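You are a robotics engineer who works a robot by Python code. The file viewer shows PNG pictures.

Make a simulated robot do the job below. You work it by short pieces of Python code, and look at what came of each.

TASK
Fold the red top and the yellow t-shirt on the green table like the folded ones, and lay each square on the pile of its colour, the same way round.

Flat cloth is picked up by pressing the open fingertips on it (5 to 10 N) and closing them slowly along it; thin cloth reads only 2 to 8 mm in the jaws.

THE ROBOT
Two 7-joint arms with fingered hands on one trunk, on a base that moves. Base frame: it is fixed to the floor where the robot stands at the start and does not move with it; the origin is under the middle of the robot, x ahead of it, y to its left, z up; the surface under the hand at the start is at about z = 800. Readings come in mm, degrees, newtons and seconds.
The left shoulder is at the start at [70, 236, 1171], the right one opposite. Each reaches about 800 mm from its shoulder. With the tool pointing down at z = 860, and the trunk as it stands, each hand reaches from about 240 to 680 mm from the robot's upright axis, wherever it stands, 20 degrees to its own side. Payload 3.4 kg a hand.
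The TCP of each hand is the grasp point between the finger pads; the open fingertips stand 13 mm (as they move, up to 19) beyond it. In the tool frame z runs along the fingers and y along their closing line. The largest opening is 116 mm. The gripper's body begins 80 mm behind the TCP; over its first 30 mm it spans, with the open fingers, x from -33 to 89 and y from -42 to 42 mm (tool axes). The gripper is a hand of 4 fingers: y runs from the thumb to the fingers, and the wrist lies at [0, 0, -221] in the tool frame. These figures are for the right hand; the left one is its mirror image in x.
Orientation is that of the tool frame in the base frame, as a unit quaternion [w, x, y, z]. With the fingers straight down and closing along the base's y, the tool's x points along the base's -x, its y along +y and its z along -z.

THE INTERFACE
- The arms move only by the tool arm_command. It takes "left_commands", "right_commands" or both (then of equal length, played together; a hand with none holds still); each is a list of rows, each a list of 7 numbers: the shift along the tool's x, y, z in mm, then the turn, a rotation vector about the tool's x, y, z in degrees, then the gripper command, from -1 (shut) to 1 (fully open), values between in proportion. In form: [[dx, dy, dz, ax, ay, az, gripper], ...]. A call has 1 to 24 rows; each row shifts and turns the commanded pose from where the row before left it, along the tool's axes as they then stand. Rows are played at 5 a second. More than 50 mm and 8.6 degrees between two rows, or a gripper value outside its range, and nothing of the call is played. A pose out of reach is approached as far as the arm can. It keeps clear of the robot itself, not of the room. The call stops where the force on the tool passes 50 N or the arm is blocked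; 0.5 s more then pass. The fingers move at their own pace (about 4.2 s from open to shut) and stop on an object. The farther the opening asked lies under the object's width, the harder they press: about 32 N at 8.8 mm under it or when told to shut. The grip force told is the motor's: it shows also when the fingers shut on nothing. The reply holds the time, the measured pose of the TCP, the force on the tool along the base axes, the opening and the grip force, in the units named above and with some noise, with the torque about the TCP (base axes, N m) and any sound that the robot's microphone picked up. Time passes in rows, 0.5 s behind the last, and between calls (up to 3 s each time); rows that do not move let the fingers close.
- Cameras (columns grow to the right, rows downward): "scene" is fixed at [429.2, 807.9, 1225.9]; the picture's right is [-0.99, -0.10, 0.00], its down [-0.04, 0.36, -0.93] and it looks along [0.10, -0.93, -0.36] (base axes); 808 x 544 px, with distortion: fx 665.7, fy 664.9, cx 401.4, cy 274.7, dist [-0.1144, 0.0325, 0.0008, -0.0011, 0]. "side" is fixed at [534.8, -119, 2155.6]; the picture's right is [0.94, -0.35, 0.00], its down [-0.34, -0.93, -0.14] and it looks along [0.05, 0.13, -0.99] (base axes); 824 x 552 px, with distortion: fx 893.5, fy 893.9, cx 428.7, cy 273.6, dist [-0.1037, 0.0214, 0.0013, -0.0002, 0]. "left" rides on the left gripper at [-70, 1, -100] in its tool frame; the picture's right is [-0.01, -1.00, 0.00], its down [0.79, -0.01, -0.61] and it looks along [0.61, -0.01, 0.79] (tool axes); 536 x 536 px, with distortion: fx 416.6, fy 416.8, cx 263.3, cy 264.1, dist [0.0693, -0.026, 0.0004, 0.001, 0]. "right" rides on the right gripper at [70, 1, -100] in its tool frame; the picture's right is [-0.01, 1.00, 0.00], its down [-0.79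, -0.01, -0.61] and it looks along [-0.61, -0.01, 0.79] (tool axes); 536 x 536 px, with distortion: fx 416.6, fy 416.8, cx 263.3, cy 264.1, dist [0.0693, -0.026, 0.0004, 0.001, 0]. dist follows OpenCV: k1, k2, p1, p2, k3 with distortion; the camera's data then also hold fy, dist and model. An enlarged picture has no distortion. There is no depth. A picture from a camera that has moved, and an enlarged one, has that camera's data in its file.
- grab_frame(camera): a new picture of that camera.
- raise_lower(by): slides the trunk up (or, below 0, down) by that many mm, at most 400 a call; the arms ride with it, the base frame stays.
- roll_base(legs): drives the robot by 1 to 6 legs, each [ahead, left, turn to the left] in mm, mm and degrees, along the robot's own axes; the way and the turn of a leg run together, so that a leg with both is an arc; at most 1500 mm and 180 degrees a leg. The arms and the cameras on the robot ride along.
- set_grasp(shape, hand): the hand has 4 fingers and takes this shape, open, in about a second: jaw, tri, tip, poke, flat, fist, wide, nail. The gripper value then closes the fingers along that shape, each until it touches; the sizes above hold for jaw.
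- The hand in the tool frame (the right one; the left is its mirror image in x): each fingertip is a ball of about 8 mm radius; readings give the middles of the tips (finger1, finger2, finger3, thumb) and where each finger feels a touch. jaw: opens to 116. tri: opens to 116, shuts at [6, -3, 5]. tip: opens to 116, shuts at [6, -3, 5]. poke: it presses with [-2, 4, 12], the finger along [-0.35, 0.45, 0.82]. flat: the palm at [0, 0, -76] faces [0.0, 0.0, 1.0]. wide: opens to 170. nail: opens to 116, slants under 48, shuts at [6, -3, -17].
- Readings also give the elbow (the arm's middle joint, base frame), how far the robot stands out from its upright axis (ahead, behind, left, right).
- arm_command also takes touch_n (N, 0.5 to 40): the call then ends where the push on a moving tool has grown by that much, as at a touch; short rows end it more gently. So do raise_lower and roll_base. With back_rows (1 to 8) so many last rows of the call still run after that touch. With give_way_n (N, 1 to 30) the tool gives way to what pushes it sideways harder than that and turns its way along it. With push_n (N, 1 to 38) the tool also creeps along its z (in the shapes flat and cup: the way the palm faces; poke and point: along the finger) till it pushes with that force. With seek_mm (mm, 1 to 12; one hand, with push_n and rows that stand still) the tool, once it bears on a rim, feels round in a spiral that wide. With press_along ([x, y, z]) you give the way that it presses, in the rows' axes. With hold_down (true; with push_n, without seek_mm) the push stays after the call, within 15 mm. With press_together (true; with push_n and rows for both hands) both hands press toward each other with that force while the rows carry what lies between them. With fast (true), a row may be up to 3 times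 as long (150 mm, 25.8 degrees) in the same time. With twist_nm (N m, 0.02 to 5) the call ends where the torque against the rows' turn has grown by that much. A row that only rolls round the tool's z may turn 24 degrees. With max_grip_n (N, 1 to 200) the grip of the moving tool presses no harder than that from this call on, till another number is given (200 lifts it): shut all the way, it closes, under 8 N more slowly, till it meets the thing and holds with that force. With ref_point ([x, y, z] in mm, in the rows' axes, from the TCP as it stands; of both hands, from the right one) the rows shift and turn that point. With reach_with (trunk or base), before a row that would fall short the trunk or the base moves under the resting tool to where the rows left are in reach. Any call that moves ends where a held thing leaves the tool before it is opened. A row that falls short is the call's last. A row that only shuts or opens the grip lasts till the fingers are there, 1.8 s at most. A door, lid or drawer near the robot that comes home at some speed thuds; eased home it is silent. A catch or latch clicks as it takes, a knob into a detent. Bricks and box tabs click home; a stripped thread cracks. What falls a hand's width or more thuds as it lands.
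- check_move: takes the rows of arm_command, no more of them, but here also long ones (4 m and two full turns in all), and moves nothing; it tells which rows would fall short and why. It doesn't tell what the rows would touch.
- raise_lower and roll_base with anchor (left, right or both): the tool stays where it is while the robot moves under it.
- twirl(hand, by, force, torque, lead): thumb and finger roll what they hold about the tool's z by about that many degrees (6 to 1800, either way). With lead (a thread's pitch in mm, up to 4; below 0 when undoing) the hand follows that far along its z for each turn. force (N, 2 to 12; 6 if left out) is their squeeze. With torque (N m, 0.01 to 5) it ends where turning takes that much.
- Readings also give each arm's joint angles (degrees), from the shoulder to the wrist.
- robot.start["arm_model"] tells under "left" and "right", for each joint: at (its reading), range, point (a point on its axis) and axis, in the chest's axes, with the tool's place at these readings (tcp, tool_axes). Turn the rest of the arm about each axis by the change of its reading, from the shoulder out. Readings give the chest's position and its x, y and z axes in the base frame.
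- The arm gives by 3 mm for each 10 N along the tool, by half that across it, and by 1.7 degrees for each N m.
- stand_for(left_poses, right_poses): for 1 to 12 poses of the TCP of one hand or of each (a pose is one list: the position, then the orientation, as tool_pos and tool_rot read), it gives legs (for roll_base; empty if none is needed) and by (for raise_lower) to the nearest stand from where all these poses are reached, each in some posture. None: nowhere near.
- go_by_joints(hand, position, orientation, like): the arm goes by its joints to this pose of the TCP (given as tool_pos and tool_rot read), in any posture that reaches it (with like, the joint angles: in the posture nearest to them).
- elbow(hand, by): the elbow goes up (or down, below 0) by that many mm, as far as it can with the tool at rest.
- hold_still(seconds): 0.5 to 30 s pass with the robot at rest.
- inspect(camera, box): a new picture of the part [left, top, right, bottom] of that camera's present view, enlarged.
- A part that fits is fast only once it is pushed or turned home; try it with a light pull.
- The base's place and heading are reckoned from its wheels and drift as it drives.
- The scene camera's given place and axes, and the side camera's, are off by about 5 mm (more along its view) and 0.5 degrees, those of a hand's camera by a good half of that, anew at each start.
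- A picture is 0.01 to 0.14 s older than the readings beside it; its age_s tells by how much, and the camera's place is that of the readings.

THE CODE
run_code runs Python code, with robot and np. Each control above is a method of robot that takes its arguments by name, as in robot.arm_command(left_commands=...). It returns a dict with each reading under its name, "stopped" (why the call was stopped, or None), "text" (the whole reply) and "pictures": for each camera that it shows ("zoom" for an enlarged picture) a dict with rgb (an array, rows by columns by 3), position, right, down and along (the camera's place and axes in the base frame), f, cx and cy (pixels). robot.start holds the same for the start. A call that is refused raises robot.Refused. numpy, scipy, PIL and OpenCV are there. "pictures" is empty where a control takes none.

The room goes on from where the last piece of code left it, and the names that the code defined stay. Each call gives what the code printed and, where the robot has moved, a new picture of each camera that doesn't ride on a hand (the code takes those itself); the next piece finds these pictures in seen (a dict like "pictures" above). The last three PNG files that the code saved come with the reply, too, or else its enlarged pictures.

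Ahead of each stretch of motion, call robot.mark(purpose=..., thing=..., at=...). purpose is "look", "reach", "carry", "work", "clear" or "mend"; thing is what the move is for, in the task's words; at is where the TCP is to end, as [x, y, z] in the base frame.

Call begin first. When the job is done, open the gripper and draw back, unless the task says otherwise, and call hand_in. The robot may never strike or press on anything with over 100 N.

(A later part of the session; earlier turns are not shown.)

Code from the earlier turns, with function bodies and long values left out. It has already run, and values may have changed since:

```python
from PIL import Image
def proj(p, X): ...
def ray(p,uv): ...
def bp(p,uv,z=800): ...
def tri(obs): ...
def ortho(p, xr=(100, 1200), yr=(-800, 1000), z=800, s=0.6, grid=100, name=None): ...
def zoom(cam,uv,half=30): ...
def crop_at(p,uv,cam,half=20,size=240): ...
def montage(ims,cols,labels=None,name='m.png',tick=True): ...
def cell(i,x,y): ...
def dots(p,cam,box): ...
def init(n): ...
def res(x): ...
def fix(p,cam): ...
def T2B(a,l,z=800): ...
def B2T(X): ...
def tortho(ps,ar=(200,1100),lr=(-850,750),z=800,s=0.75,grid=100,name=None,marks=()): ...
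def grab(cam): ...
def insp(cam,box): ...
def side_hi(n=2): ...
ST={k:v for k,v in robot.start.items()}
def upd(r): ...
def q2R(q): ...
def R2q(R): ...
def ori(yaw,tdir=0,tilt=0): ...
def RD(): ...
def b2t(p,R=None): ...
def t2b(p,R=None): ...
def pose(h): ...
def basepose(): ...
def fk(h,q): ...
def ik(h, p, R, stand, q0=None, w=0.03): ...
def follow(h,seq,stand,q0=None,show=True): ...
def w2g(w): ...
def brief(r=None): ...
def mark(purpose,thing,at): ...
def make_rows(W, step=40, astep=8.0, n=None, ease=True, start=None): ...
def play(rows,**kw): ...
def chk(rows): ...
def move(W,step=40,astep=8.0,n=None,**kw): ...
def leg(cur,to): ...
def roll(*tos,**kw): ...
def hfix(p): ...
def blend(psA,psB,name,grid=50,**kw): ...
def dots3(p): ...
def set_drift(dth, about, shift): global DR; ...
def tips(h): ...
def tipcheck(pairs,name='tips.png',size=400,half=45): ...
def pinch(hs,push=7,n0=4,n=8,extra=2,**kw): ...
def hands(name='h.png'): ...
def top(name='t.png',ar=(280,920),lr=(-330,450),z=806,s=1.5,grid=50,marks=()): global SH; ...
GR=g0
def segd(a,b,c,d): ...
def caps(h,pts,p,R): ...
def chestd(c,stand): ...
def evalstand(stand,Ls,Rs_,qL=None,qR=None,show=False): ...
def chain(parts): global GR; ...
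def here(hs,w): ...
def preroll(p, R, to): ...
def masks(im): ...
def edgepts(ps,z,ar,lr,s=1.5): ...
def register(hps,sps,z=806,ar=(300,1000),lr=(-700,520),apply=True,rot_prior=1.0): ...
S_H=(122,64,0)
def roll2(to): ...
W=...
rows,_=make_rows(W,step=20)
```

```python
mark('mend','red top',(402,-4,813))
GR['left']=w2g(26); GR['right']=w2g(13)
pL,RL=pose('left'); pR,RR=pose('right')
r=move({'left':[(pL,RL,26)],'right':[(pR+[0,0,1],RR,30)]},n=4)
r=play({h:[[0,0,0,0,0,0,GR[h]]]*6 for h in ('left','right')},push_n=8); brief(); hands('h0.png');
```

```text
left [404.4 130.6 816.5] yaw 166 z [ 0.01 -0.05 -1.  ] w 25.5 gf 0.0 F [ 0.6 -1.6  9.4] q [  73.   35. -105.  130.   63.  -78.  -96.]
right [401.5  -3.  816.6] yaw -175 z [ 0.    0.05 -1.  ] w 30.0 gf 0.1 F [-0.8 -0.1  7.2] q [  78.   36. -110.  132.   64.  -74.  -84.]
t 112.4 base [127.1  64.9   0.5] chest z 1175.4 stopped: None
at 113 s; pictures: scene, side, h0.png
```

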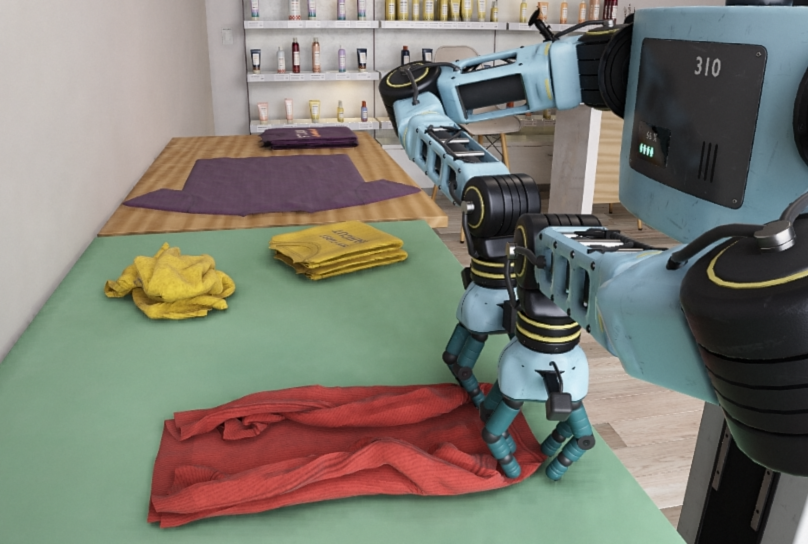

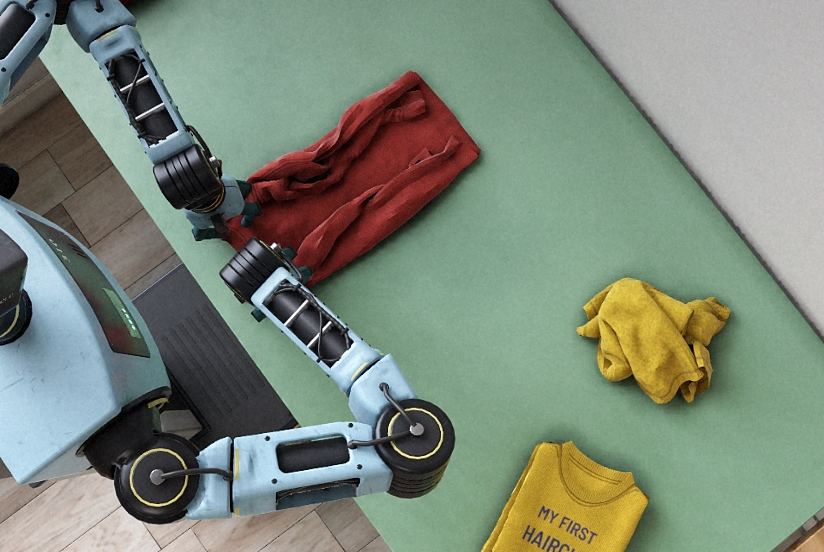

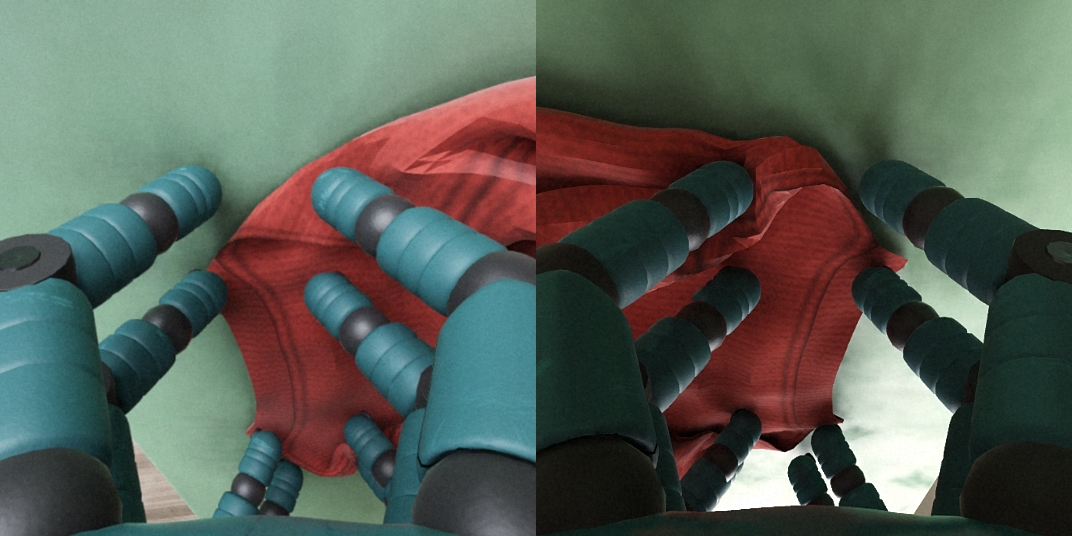

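```python
r=pinch(['left','right'],push=9,n0=1,n=7,extra=2); brief(); print(ST['left_fingertips'],ST['right_fingertips']); hands();
```

```text
STOPPED stopped in row 3 (left hand): the held thing left the tool; the commanded pose is now the measured one
left [403.5 131.4 816.7] yaw 166 z [ 0.   -0.04 -1.  ] w 17.7 gf 0.0 F [-2.1  0.   9.5] q [  73.   35. -105.  130.   63.  -78.  -96.]
right [402.5  -2.4 816. ] yaw -175 z [-0.    0.05 -1.  ] w 12.9 gf 5.7 F [ 0.9 -0.1  4.5] q [  78.   36. -110.  131.   64.  -74.  -85.]
t 114.0 base [127.1  65.    0.5] chest z 1175.5 stopped: stopped in row 3 (left hand): the held thing left the tool; the commanded pose is now the measured one
[[-19.1, 16.9, 5.2], [18.7, 15.6, 5.1], [18.9, -16.6, 4.6], [-19.5, -16.6, 5.4]] [[19.0, 6.2, 1.0], [-19.1, 7.6, 1.5], [-18.6, -6.8, 2.5], [19.1, -11.5, 2.3]]
at 114 s; pictures: scene, side, h.png
```

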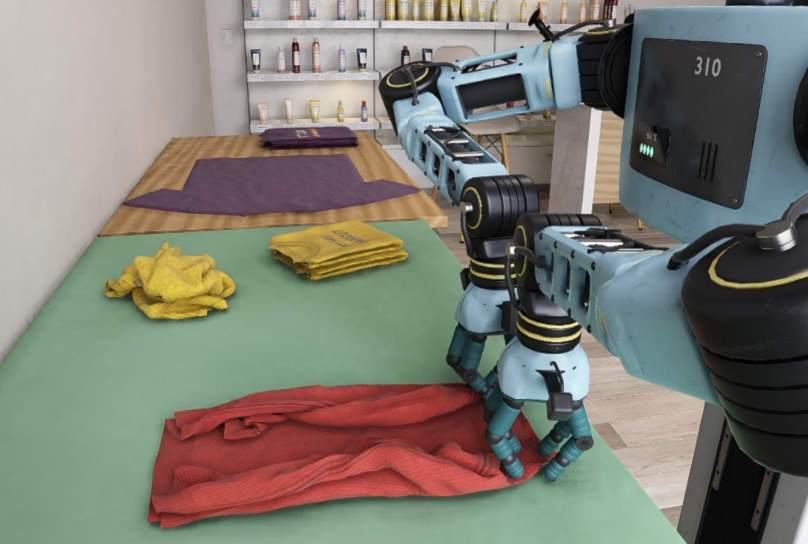

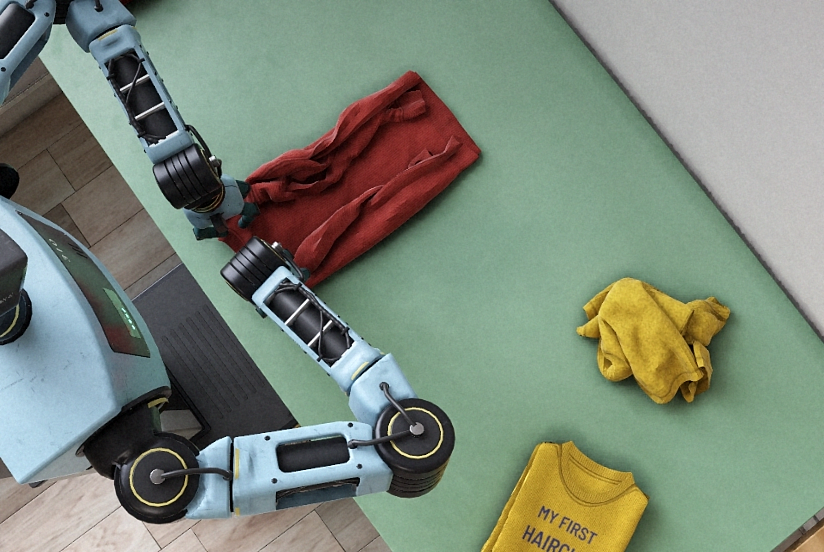

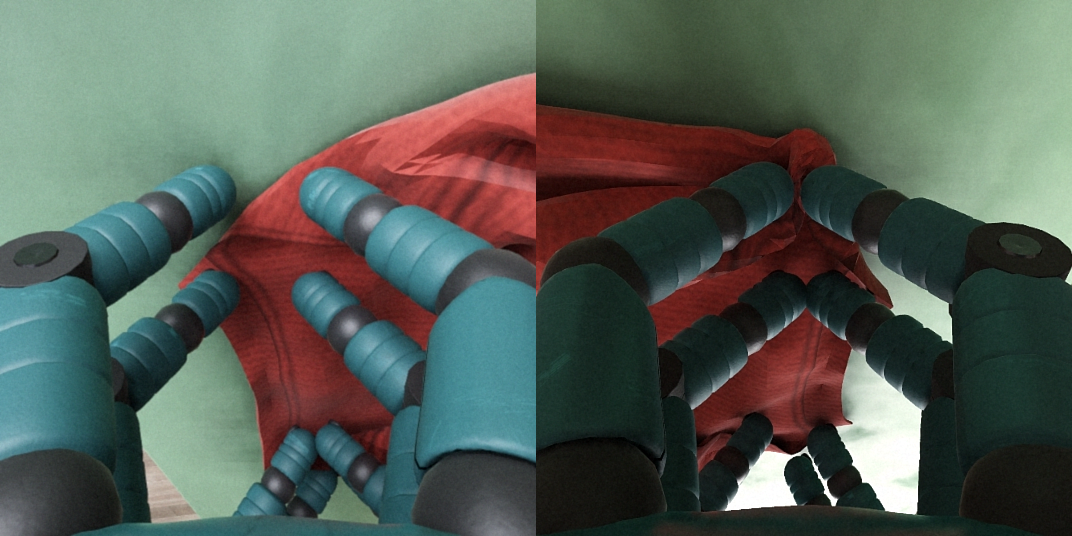

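```python
GR['left']=w2g(17); GR['right']=w2g(10)
r=pinch(['left','right'],push=9,n0=0,n=4,extra=2); brief(); print(ST['left_fingertips'],ST['right_fingertips']); hands();
```

```text
left [404.5 131.1 813.8] yaw 166 z [ 0.   -0.04 -1.  ] w 7.2 gf 31.8 F [ 1.7 -0.9  8. ] q [  73.   35. -105.  130.   63.  -78.  -96.]
right [403.   -2.1 815.3] yaw -175 z [-0.    0.05 -1.  ] w 8.2 gf 31.9 F [-0.2 -0.7  8.9] q [  78.   36. -110.  131.   64.  -74.  -85.]
t 116.7 base [127.1  64.9   0.5] chest z 1175.4 stopped: None
[[-18.5, 3.5, 1.6], [19.2, 4.8, 1.3], [19.5, -5.1, 1.5], [-18.0, -6.6, 0.7]] [[19.0, 6.1, 3.6], [-19.1, 5.0, 1.0], [-18.7, -4.9, 2.8], [19.0, -8.9, 3.0]]
at 117 s; pictures: scene, side, h.png
```

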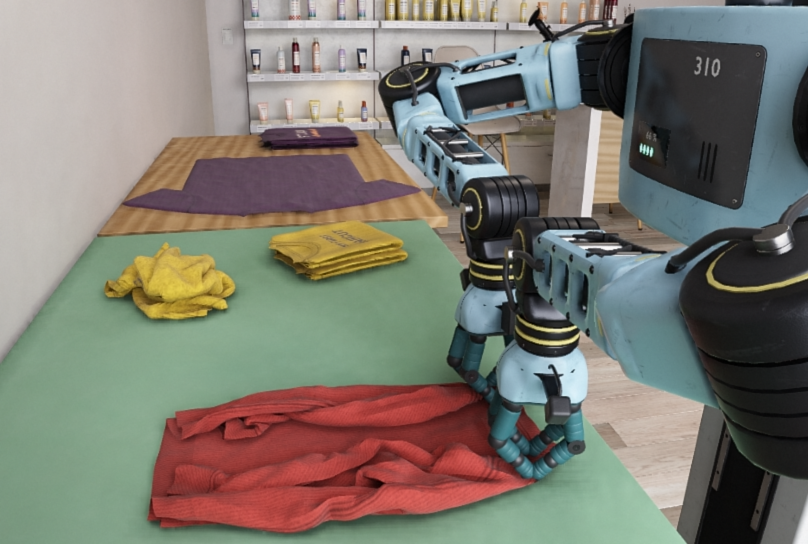

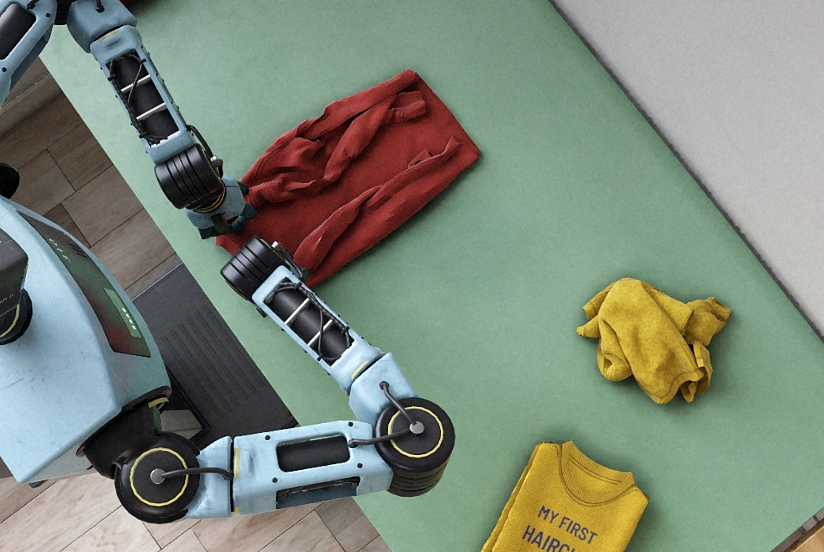

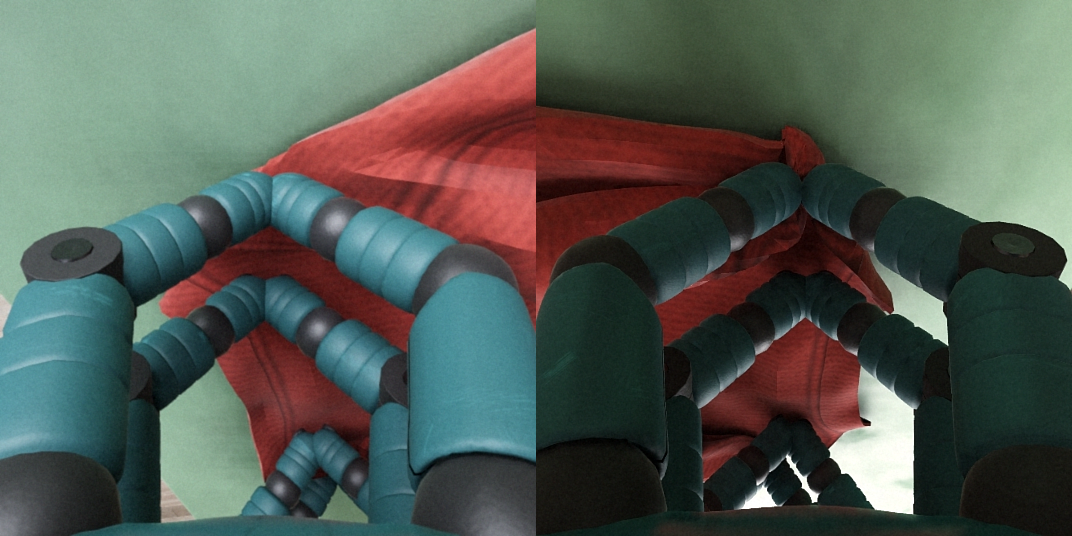

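```python
top(ar=(320,820),lr=(-100,280),s=2.2,z=812)
z1=insp('scene',[130,370,600,544]); Image.fromarray(z1['rgb']).save('a.png')
z2=insp('left',[140,100,400,360]); z3=insp('right',[140,100,400,360]); montage([z2['rgb'],z3['rgb']],2,name='b.png',tick=False)
print(r['text'])
```

```text
t: 116.7
left_tool_pos: [346.1, 245.0, 813.8]
left_tool_rot: [0.01, 0.73, -0.683, 0.02]
left_wrist_force: [1.9, -0.4, 8.0]
left_mean force: [1.57, -0.52, 6.43]
left_ft_torque: [0.24, -0.01, -0.03]
left_width: 7.2
left_grasp_force: 31.8
left_shape: jaw
left_fingertips: [[-18.5, 3.5, 1.6], [19.2, 4.8, 1.3], [19.5, -5.1, 1.5], [-18.0, -6.6, 0.7]]
left_joint angles: [73.1, 35.1, -105.1, 129.5, 62.7, -77.9, -95.9]
left_elbow: [266.0, 543.0, 1098.0]
right_tool_pos: [385.2, 117.6, 815.3]
right_tool_rot: [-0.014, 0.834, -0.552, -0.019]
right_wrist_force: [0.0, -0.7, 8.9]
right_mean force: [0.23, -0.35, 8.04]
right_ft_torque: [-0.07, -0.15, -0.01]
right_width: 8.2
right_grasp_force: 31.9
right_shape: jaw
right_fingertips: [[19.0, 6.1, 3.6], [-19.1, 5.0, 1.0], [-18.7, -4.9, 2.8], [19.0, -8.9, 3.0]]
right_joint angles: [78.2, 35.7, -109.7, 130.9, 64.2, -74.3, -84.7]
right_elbow: [503.0, -163.0, 1117.0]
left joints allow a turn about the tool's z of: [80.0, -300.0]
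right joints allow a turn about the tool's z of: [290.0, -100.0]
trunk travel left (down, up): [-682.0, 258.0]
robot x, y, heading: [102.0, 97.5, 18.2]
stands out: [370.0, 260.0, 440.0, 440.0]
chest position: [101.5, 97.8, 1175.4]
chest axes: [[0.9497, 0.3133, -0.0015], [-0.3133, 0.9497, 0.0001], [0.0015, 0.0004, 1.0]]
at 117 s; pictures: t.png, a.png, b.png
```

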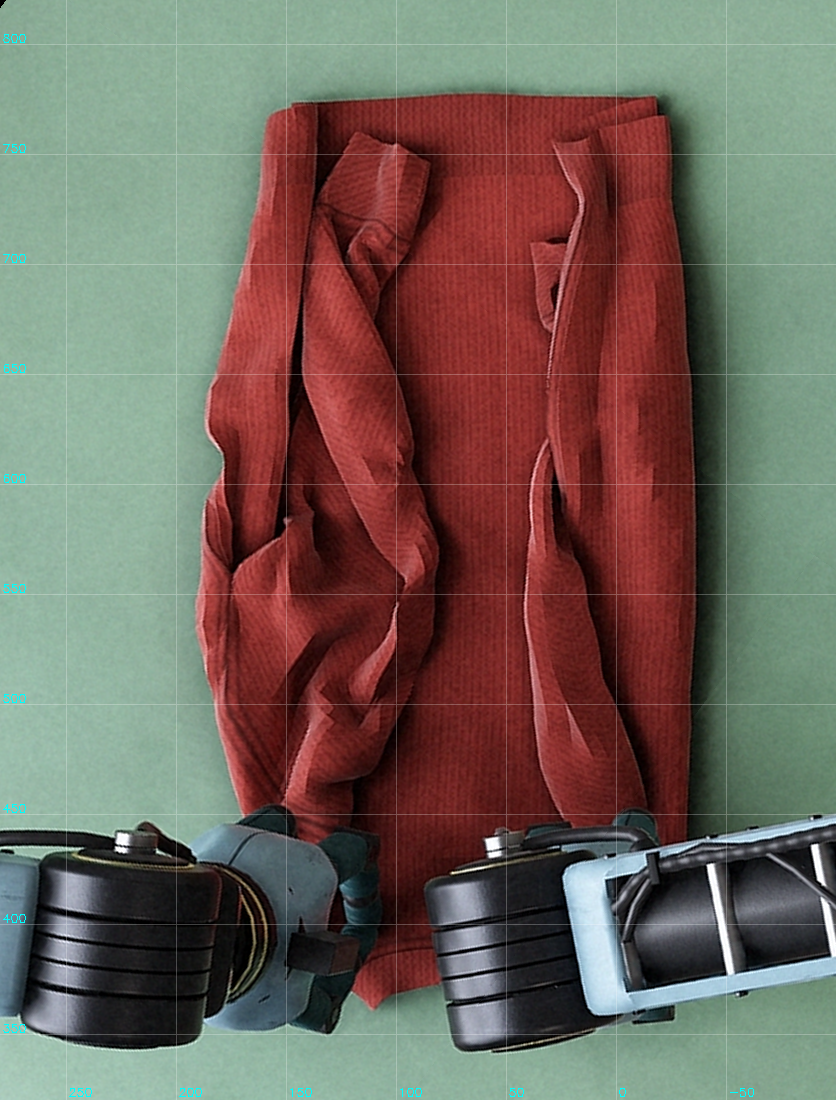

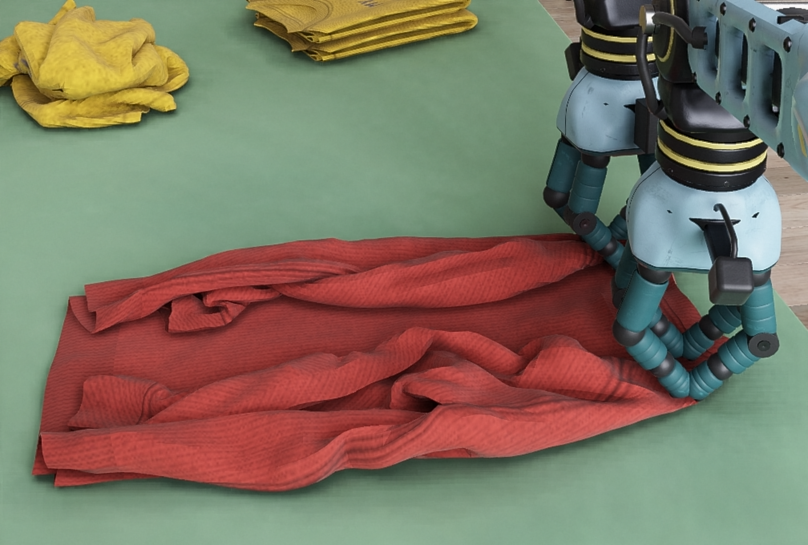

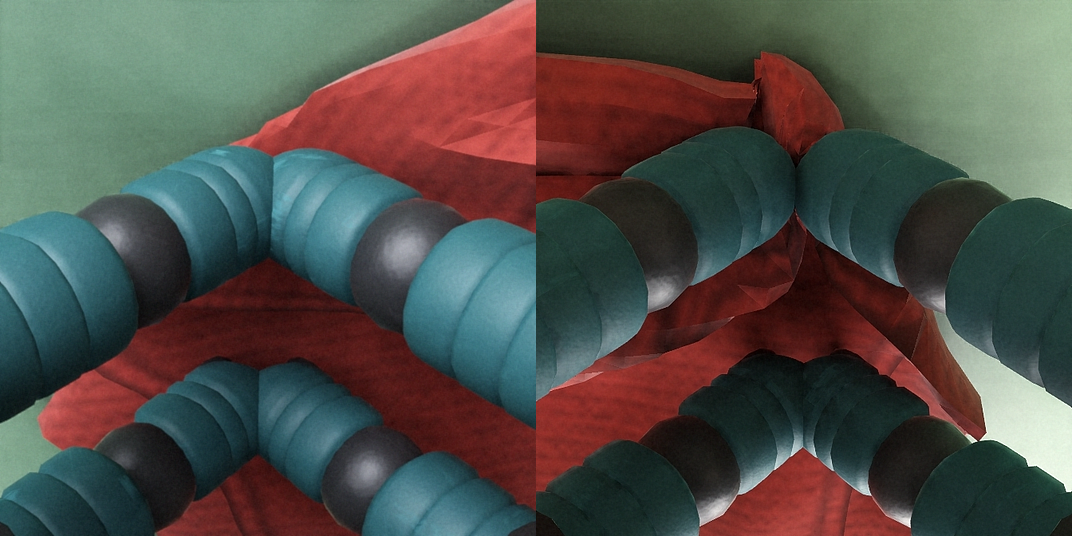

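```python
mark('mend','red top',(594,172,860))
pL,RL=pose('left'); GR['left']=w2g(4)
rows=chain([({'left':[(pL+[0,0,8],RL,14)]},dict(n=3,ease=False)),
 ({'left':[((408,140,860),ori(172),22),((500,175,895),ori(-135),28),((590,174,868),ori(-90,-90,8),28)]},dict(step=28))])
chk(rows); r=play(rows); brief(); HL,HR=hands(); top(ar=(320,820),lr=(-100,280),s=2.2,z=812)
tortho([HL],ar=(480,760),lr=(40,280),s=3,z=815,grid=20,name='a.png');
```

```text
17 rows; every row is in reach
left fingertips at the last pose, as now bent (base frame): [[492.0, 334.0, 864.0], [529.0, 344.0, 863.0], [526.0, 353.0, 862.0], [491.0, 343.0, 862.0]]
left [589.5 174.4 864.6] yaw -90 z [-0.01 -0.14 -0.99] w 25.9 gf 0.1 F [-0.8 -0.9  0.2] q [ 73.  39. -85. 100.  81. -80. -30.]
right [403.   -1.9 815.3] yaw -175 z [-0.    0.05 -1.  ] w 8.2 gf 31.8 F [-0.3 -1.1  8.9] q [  78.   36. -110.  131.   64.  -74.  -85.]
t 120.8 base [127.1  64.9   0.5] chest z 1174.6 stopped: None
at 121 s; pictures: scene, side, h.png, t.png, a.png
```

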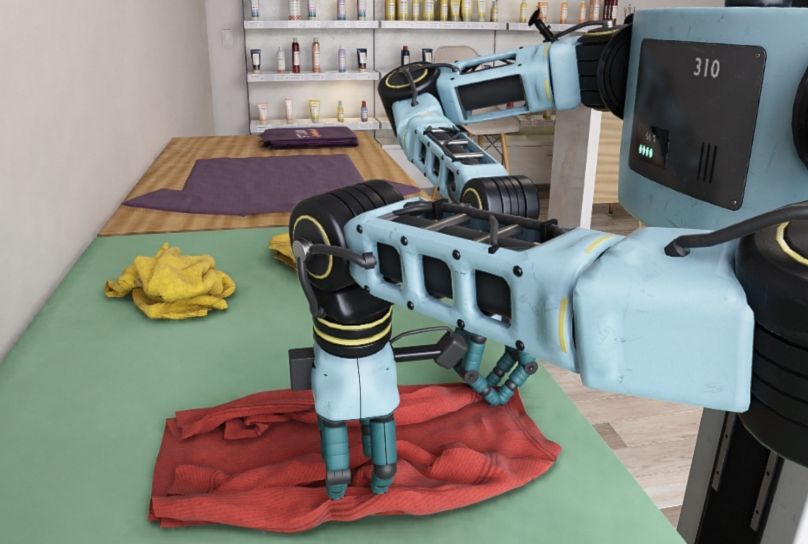

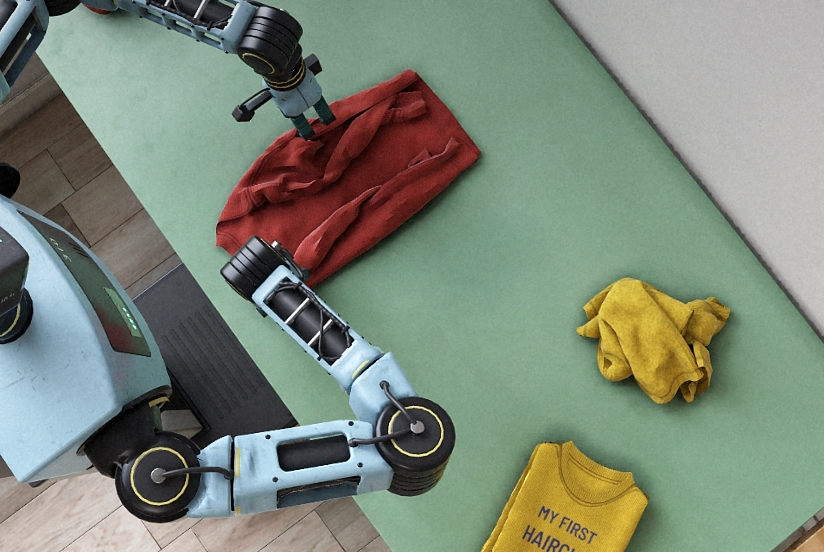

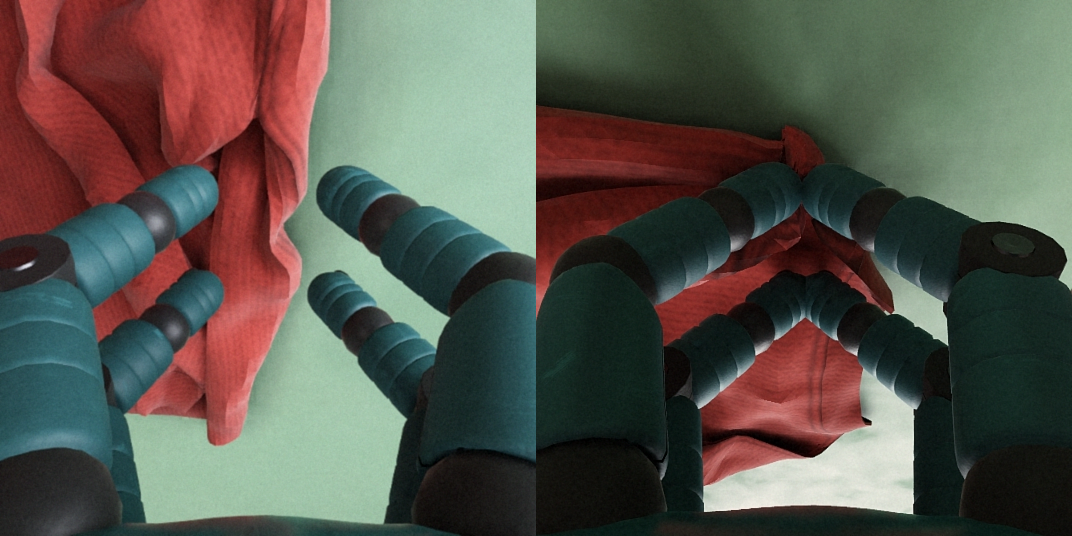

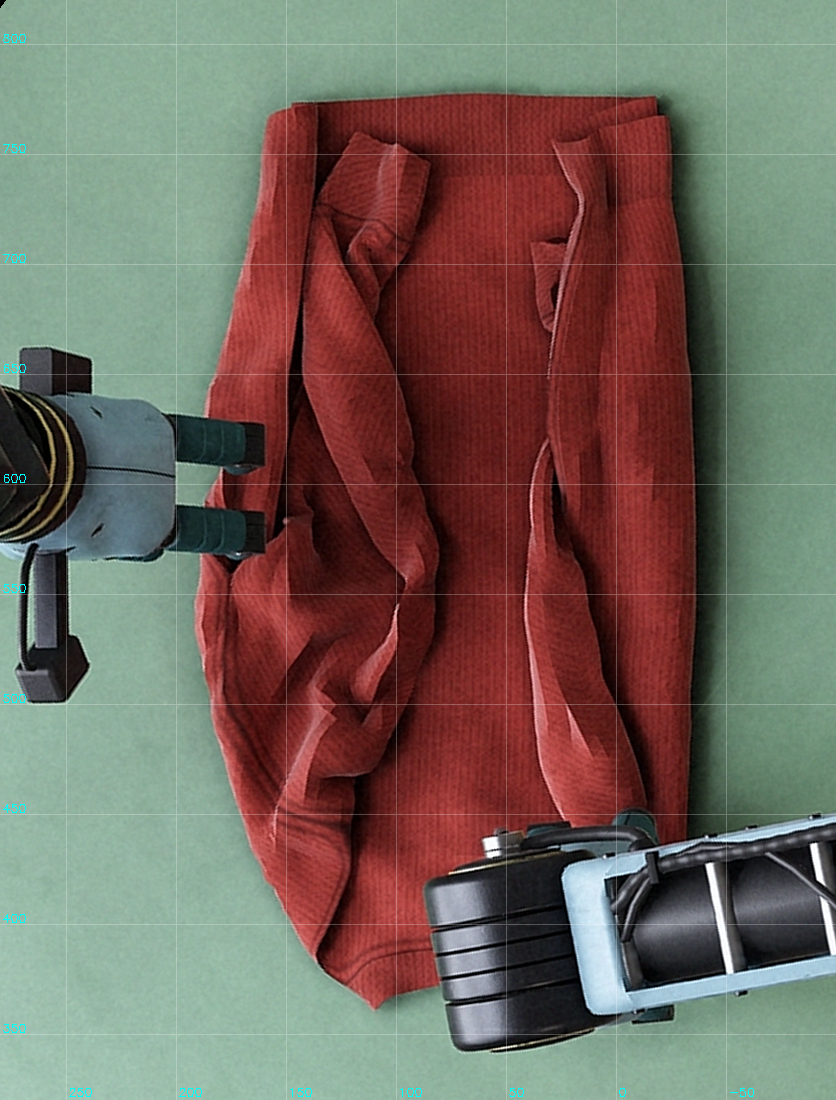

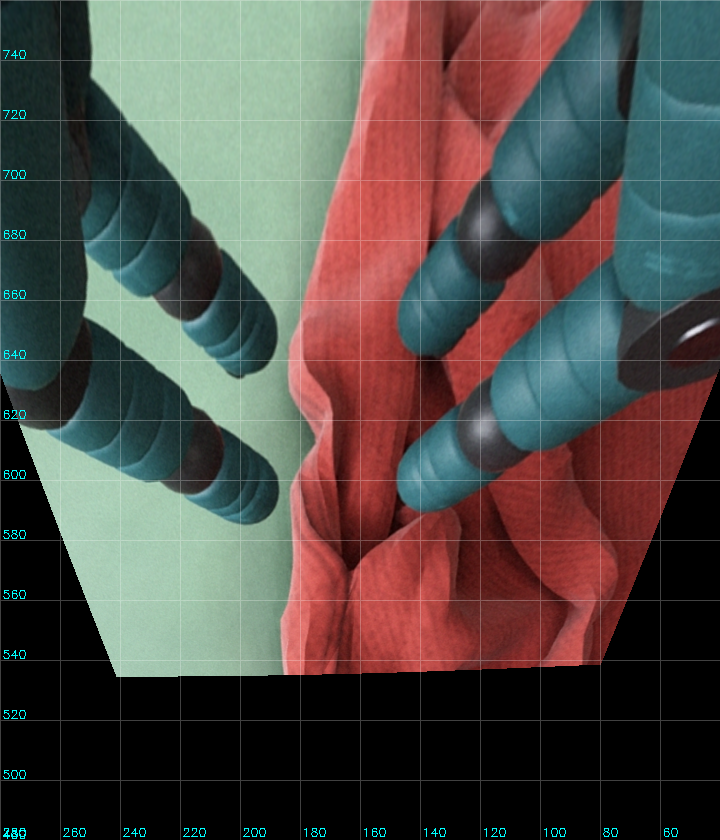

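```python
mark('mend','red top',(603,177,825))
r=move({'left':[((600,177,845),ori(-90,-90,3),24),((603,177,825),ori(-90),24)]},step=15); hands('h0.png')
r=play({'left':[[0,0,0,0,0,0,float(g)] for g in np.linspace(GR['left'],-1,6)[1:]]+[[0,0,0,0,0,0,-1]]}); brief(); print(ST['left_fingertips']); hands();
```

```text
left [603.4 177.4 825. ] yaw -90 z [ 0.  0. -1.] w 12.8 gf 32.0 F [-0.3 -0.4  0.1] q [ 73.  32. -91.  91.  75. -81. -30.]
right [403.   -1.9 815.3] yaw -175 z [-0.    0.05 -1.  ] w 8.2 gf 32.3 F [-0.4 -0.8  9. ] q [  78.   36. -110.  131.   64.  -74.  -85.]
t 124.0 base [127.1  64.9   0.5] chest z 1175.1 stopped: None
[[-19.3, 6.9, 1.2], [19.2, 6.8, 0.6], [19.3, -7.3, 1.0], [-19.4, -9.1, 1.9]]
at 124 s; pictures: scene, side, h0.png, h.png
```

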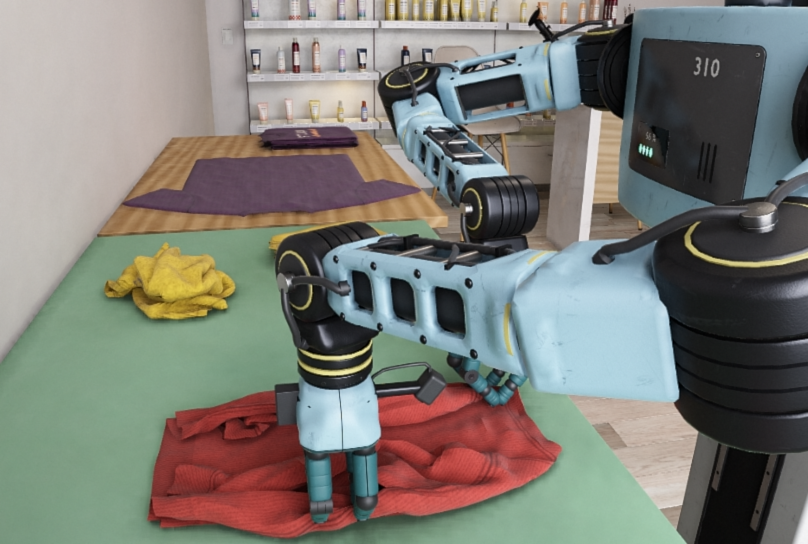

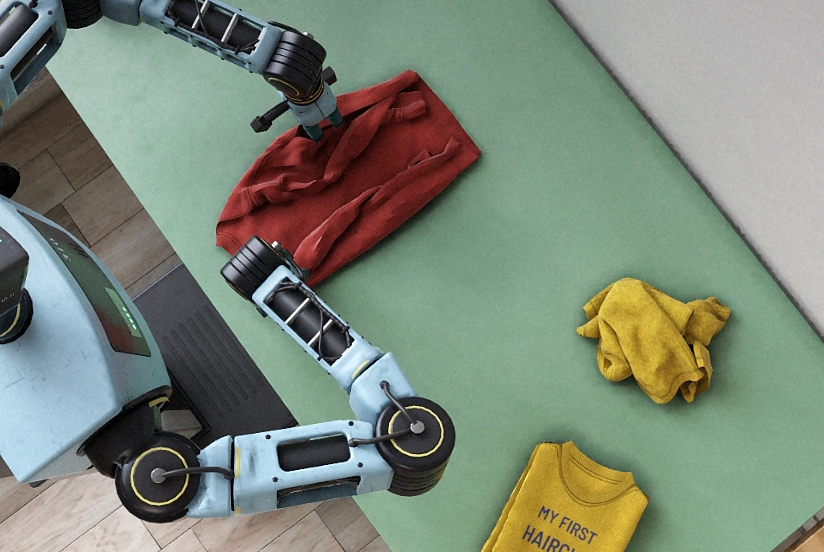

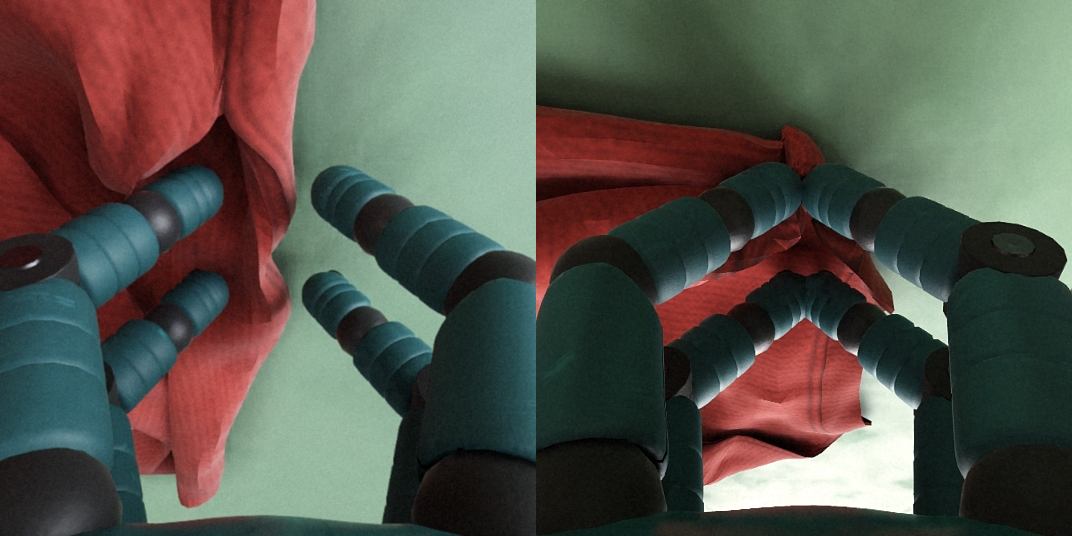

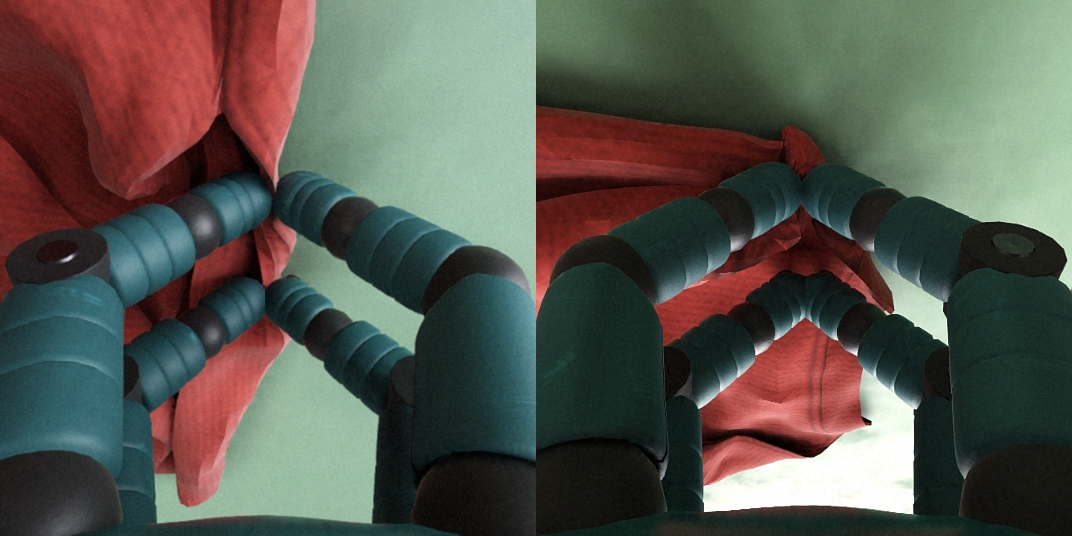

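```python
mark('mend','red top',(600,100,834))
W={'left':[((602,170,850),ori(-90,90,4)),((601,140,868),ori(-90,90,14)),((600,110,856),ori(-90,90,26)),((600,100,834),ori(-90,90,30))]}
rows,_=make_rows(W,step=13); chk(rows); r=play(rows); brief(); HL,HR=hands(); top(ar=(320,820),lr=(-100,280),s=2.2,z=812)
tortho([fix(grab('scene'),'none')],ar=(320,820),lr=(-100,280),s=2.2,z=808,grid=50,name='a.png') if False else None
sc=insp('scene',[130,350,600,544]); tortho([sc],ar=(320,820),lr=(-100,280),s=2.2,z=808,grid=50,name='a.png');
```

```text
10 rows; every row is in reach
left fingertips at the last pose, as now bent (base frame): [[526.0, 263.0, 829.0], [562.0, 275.0, 829.0], [558.0, 287.0, 836.0], [521.0, 277.0, 837.0]]
left [600.4  99.1 834.3] yaw -90 z [ 0.    0.49 -0.87] w 12.8 gf 32.1 F [ 0.5  0.6 -0.6] q [  76.   -6. -100.   58.   71. -103.  -24.]
right [403.1  -2.1 815.3] yaw -175 z [-0.    0.05 -1.  ] w 8.2 gf 31.5 F [-0.5 -0.   9.1] q [  78.   36. -110.  131.   64.  -74.  -84.]
t 126.9 base [127.1  65.    0.5] chest z 1175.1 stopped: None
at 127 s; pictures: scene, side, h.png, t.png, a.png
```

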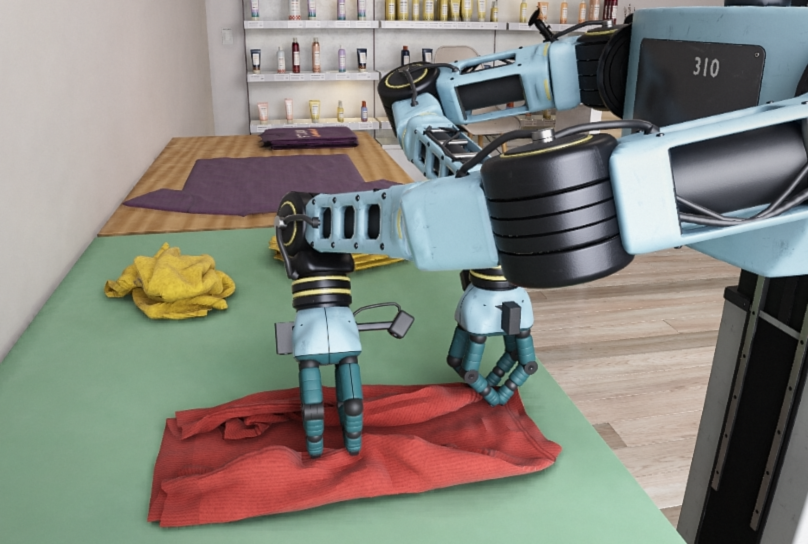

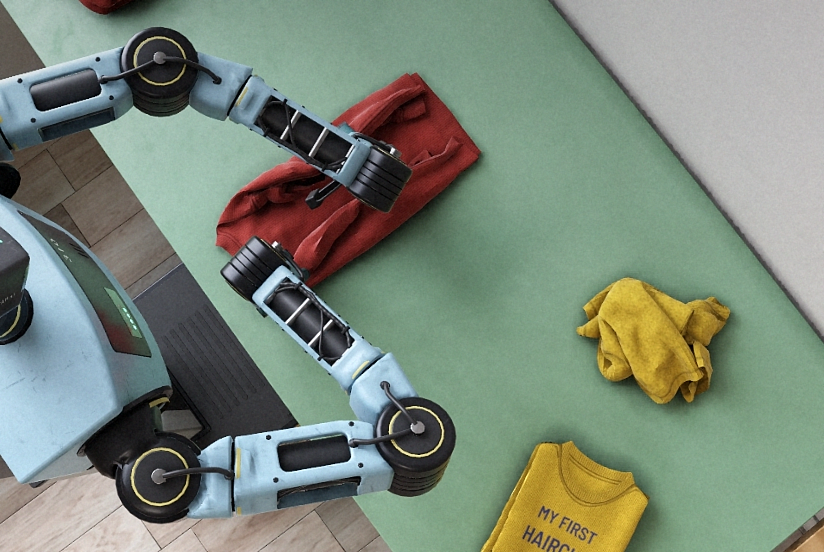

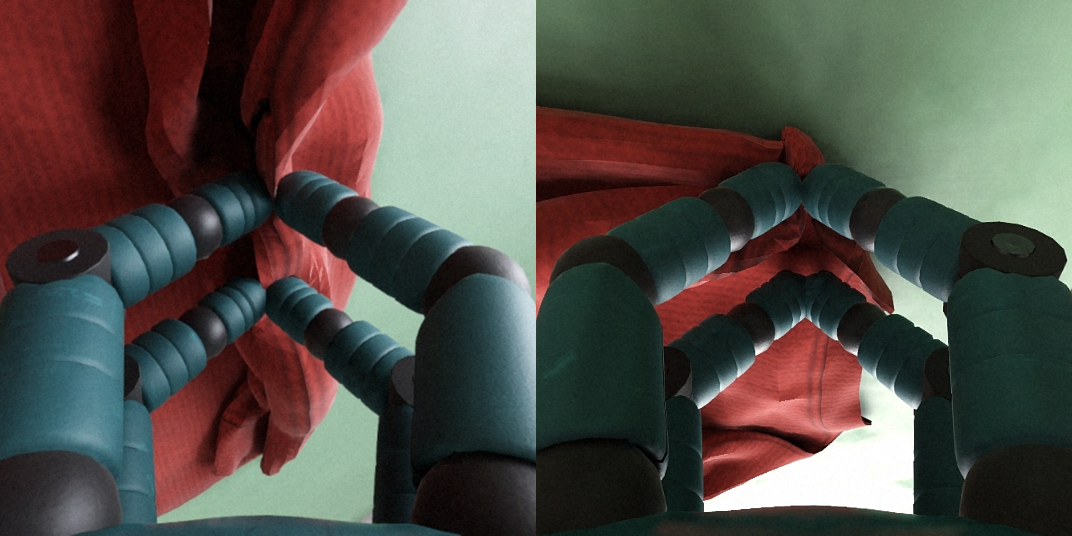

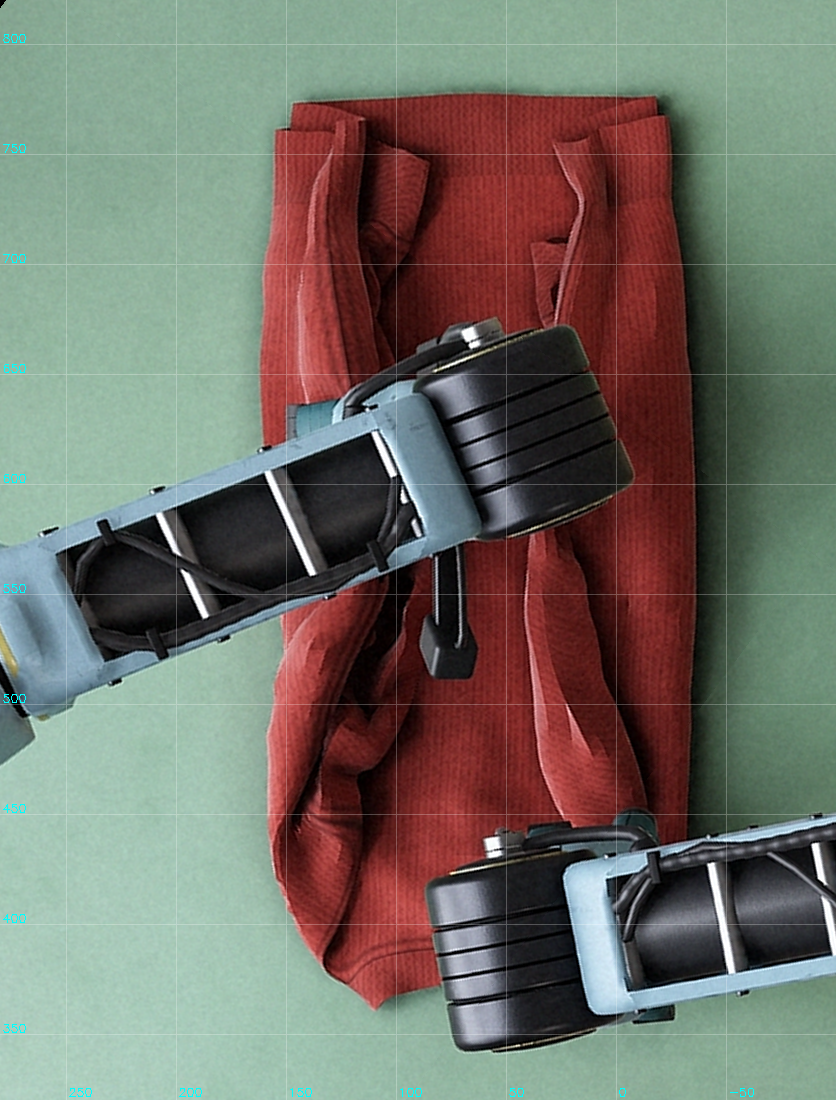

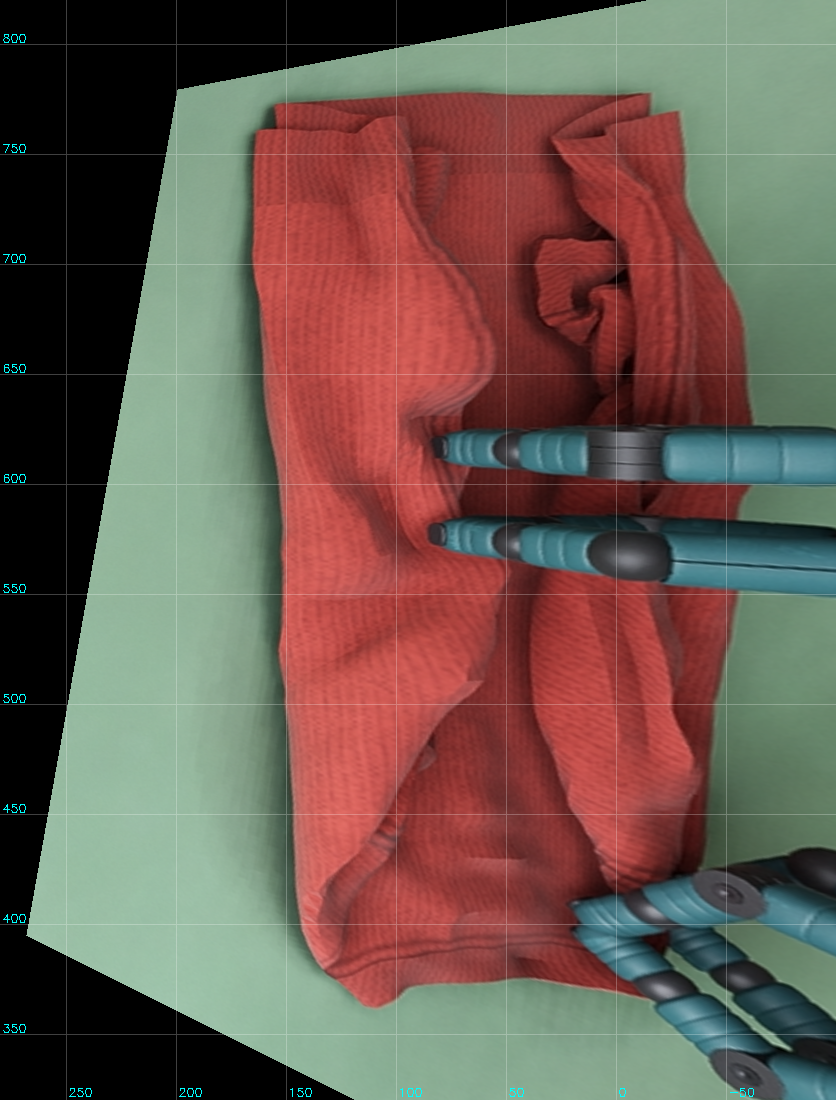

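```python
mark('reach','red top',(398,126,830))
rows=chain([({'left':[((600,96,830),ori(-90,90,30))]},dict(n=1)),
 ({'left':[((600,88,831),ori(-90,90,30),26)]},dict(n=5,ease=False)),
 ({'left':[((600,76,838),ori(-90,90,27),26),((598,78,875),ori(-92,90,18),28),((540,140,900),ori(-125,90,4),30),((430,140,885),ori(-178,0,4),32),((402,128,858),ori(174,0,8),32)]},dict(step=30))])
chk(rows); r=play(rows); brief(); HL,HR=hands(); top(ar=(320,820),lr=(-100,280),s=2.2,z=812)
tortho([HL],ar=(330,520),lr=(20,200),s=4,z=810,grid=20,name='a.png');
```

```text
21 rows; every row is in reach
left fingertips at the last pose, as now bent (base frame): [[335.0, 258.0, 857.0], [342.0, 221.0, 856.0], [355.0, 224.0, 858.0], [349.0, 262.0, 858.0]]
left [401.3 127.9 858.5] yaw 174 z [ 0.14  0.   -0.99] w 31.2 gf 0.0 F [-0.2  0.1 -0.1] q [  78.   31. -103.  137.   61.  -87.  -78.]
right [403.   -1.9 815.3] yaw -175 z [-0.    0.05 -1.  ] w 8.2 gf 32.0 F [-0.4 -1.2  8.9] q [  78.   36. -110.  131.   64.  -74.  -85.]
t 131.7 base [127.1  65.    0.5] chest z 1175.5 stopped: None
at 133 s; pictures: scene, side, h.png, t.png, a.png
```

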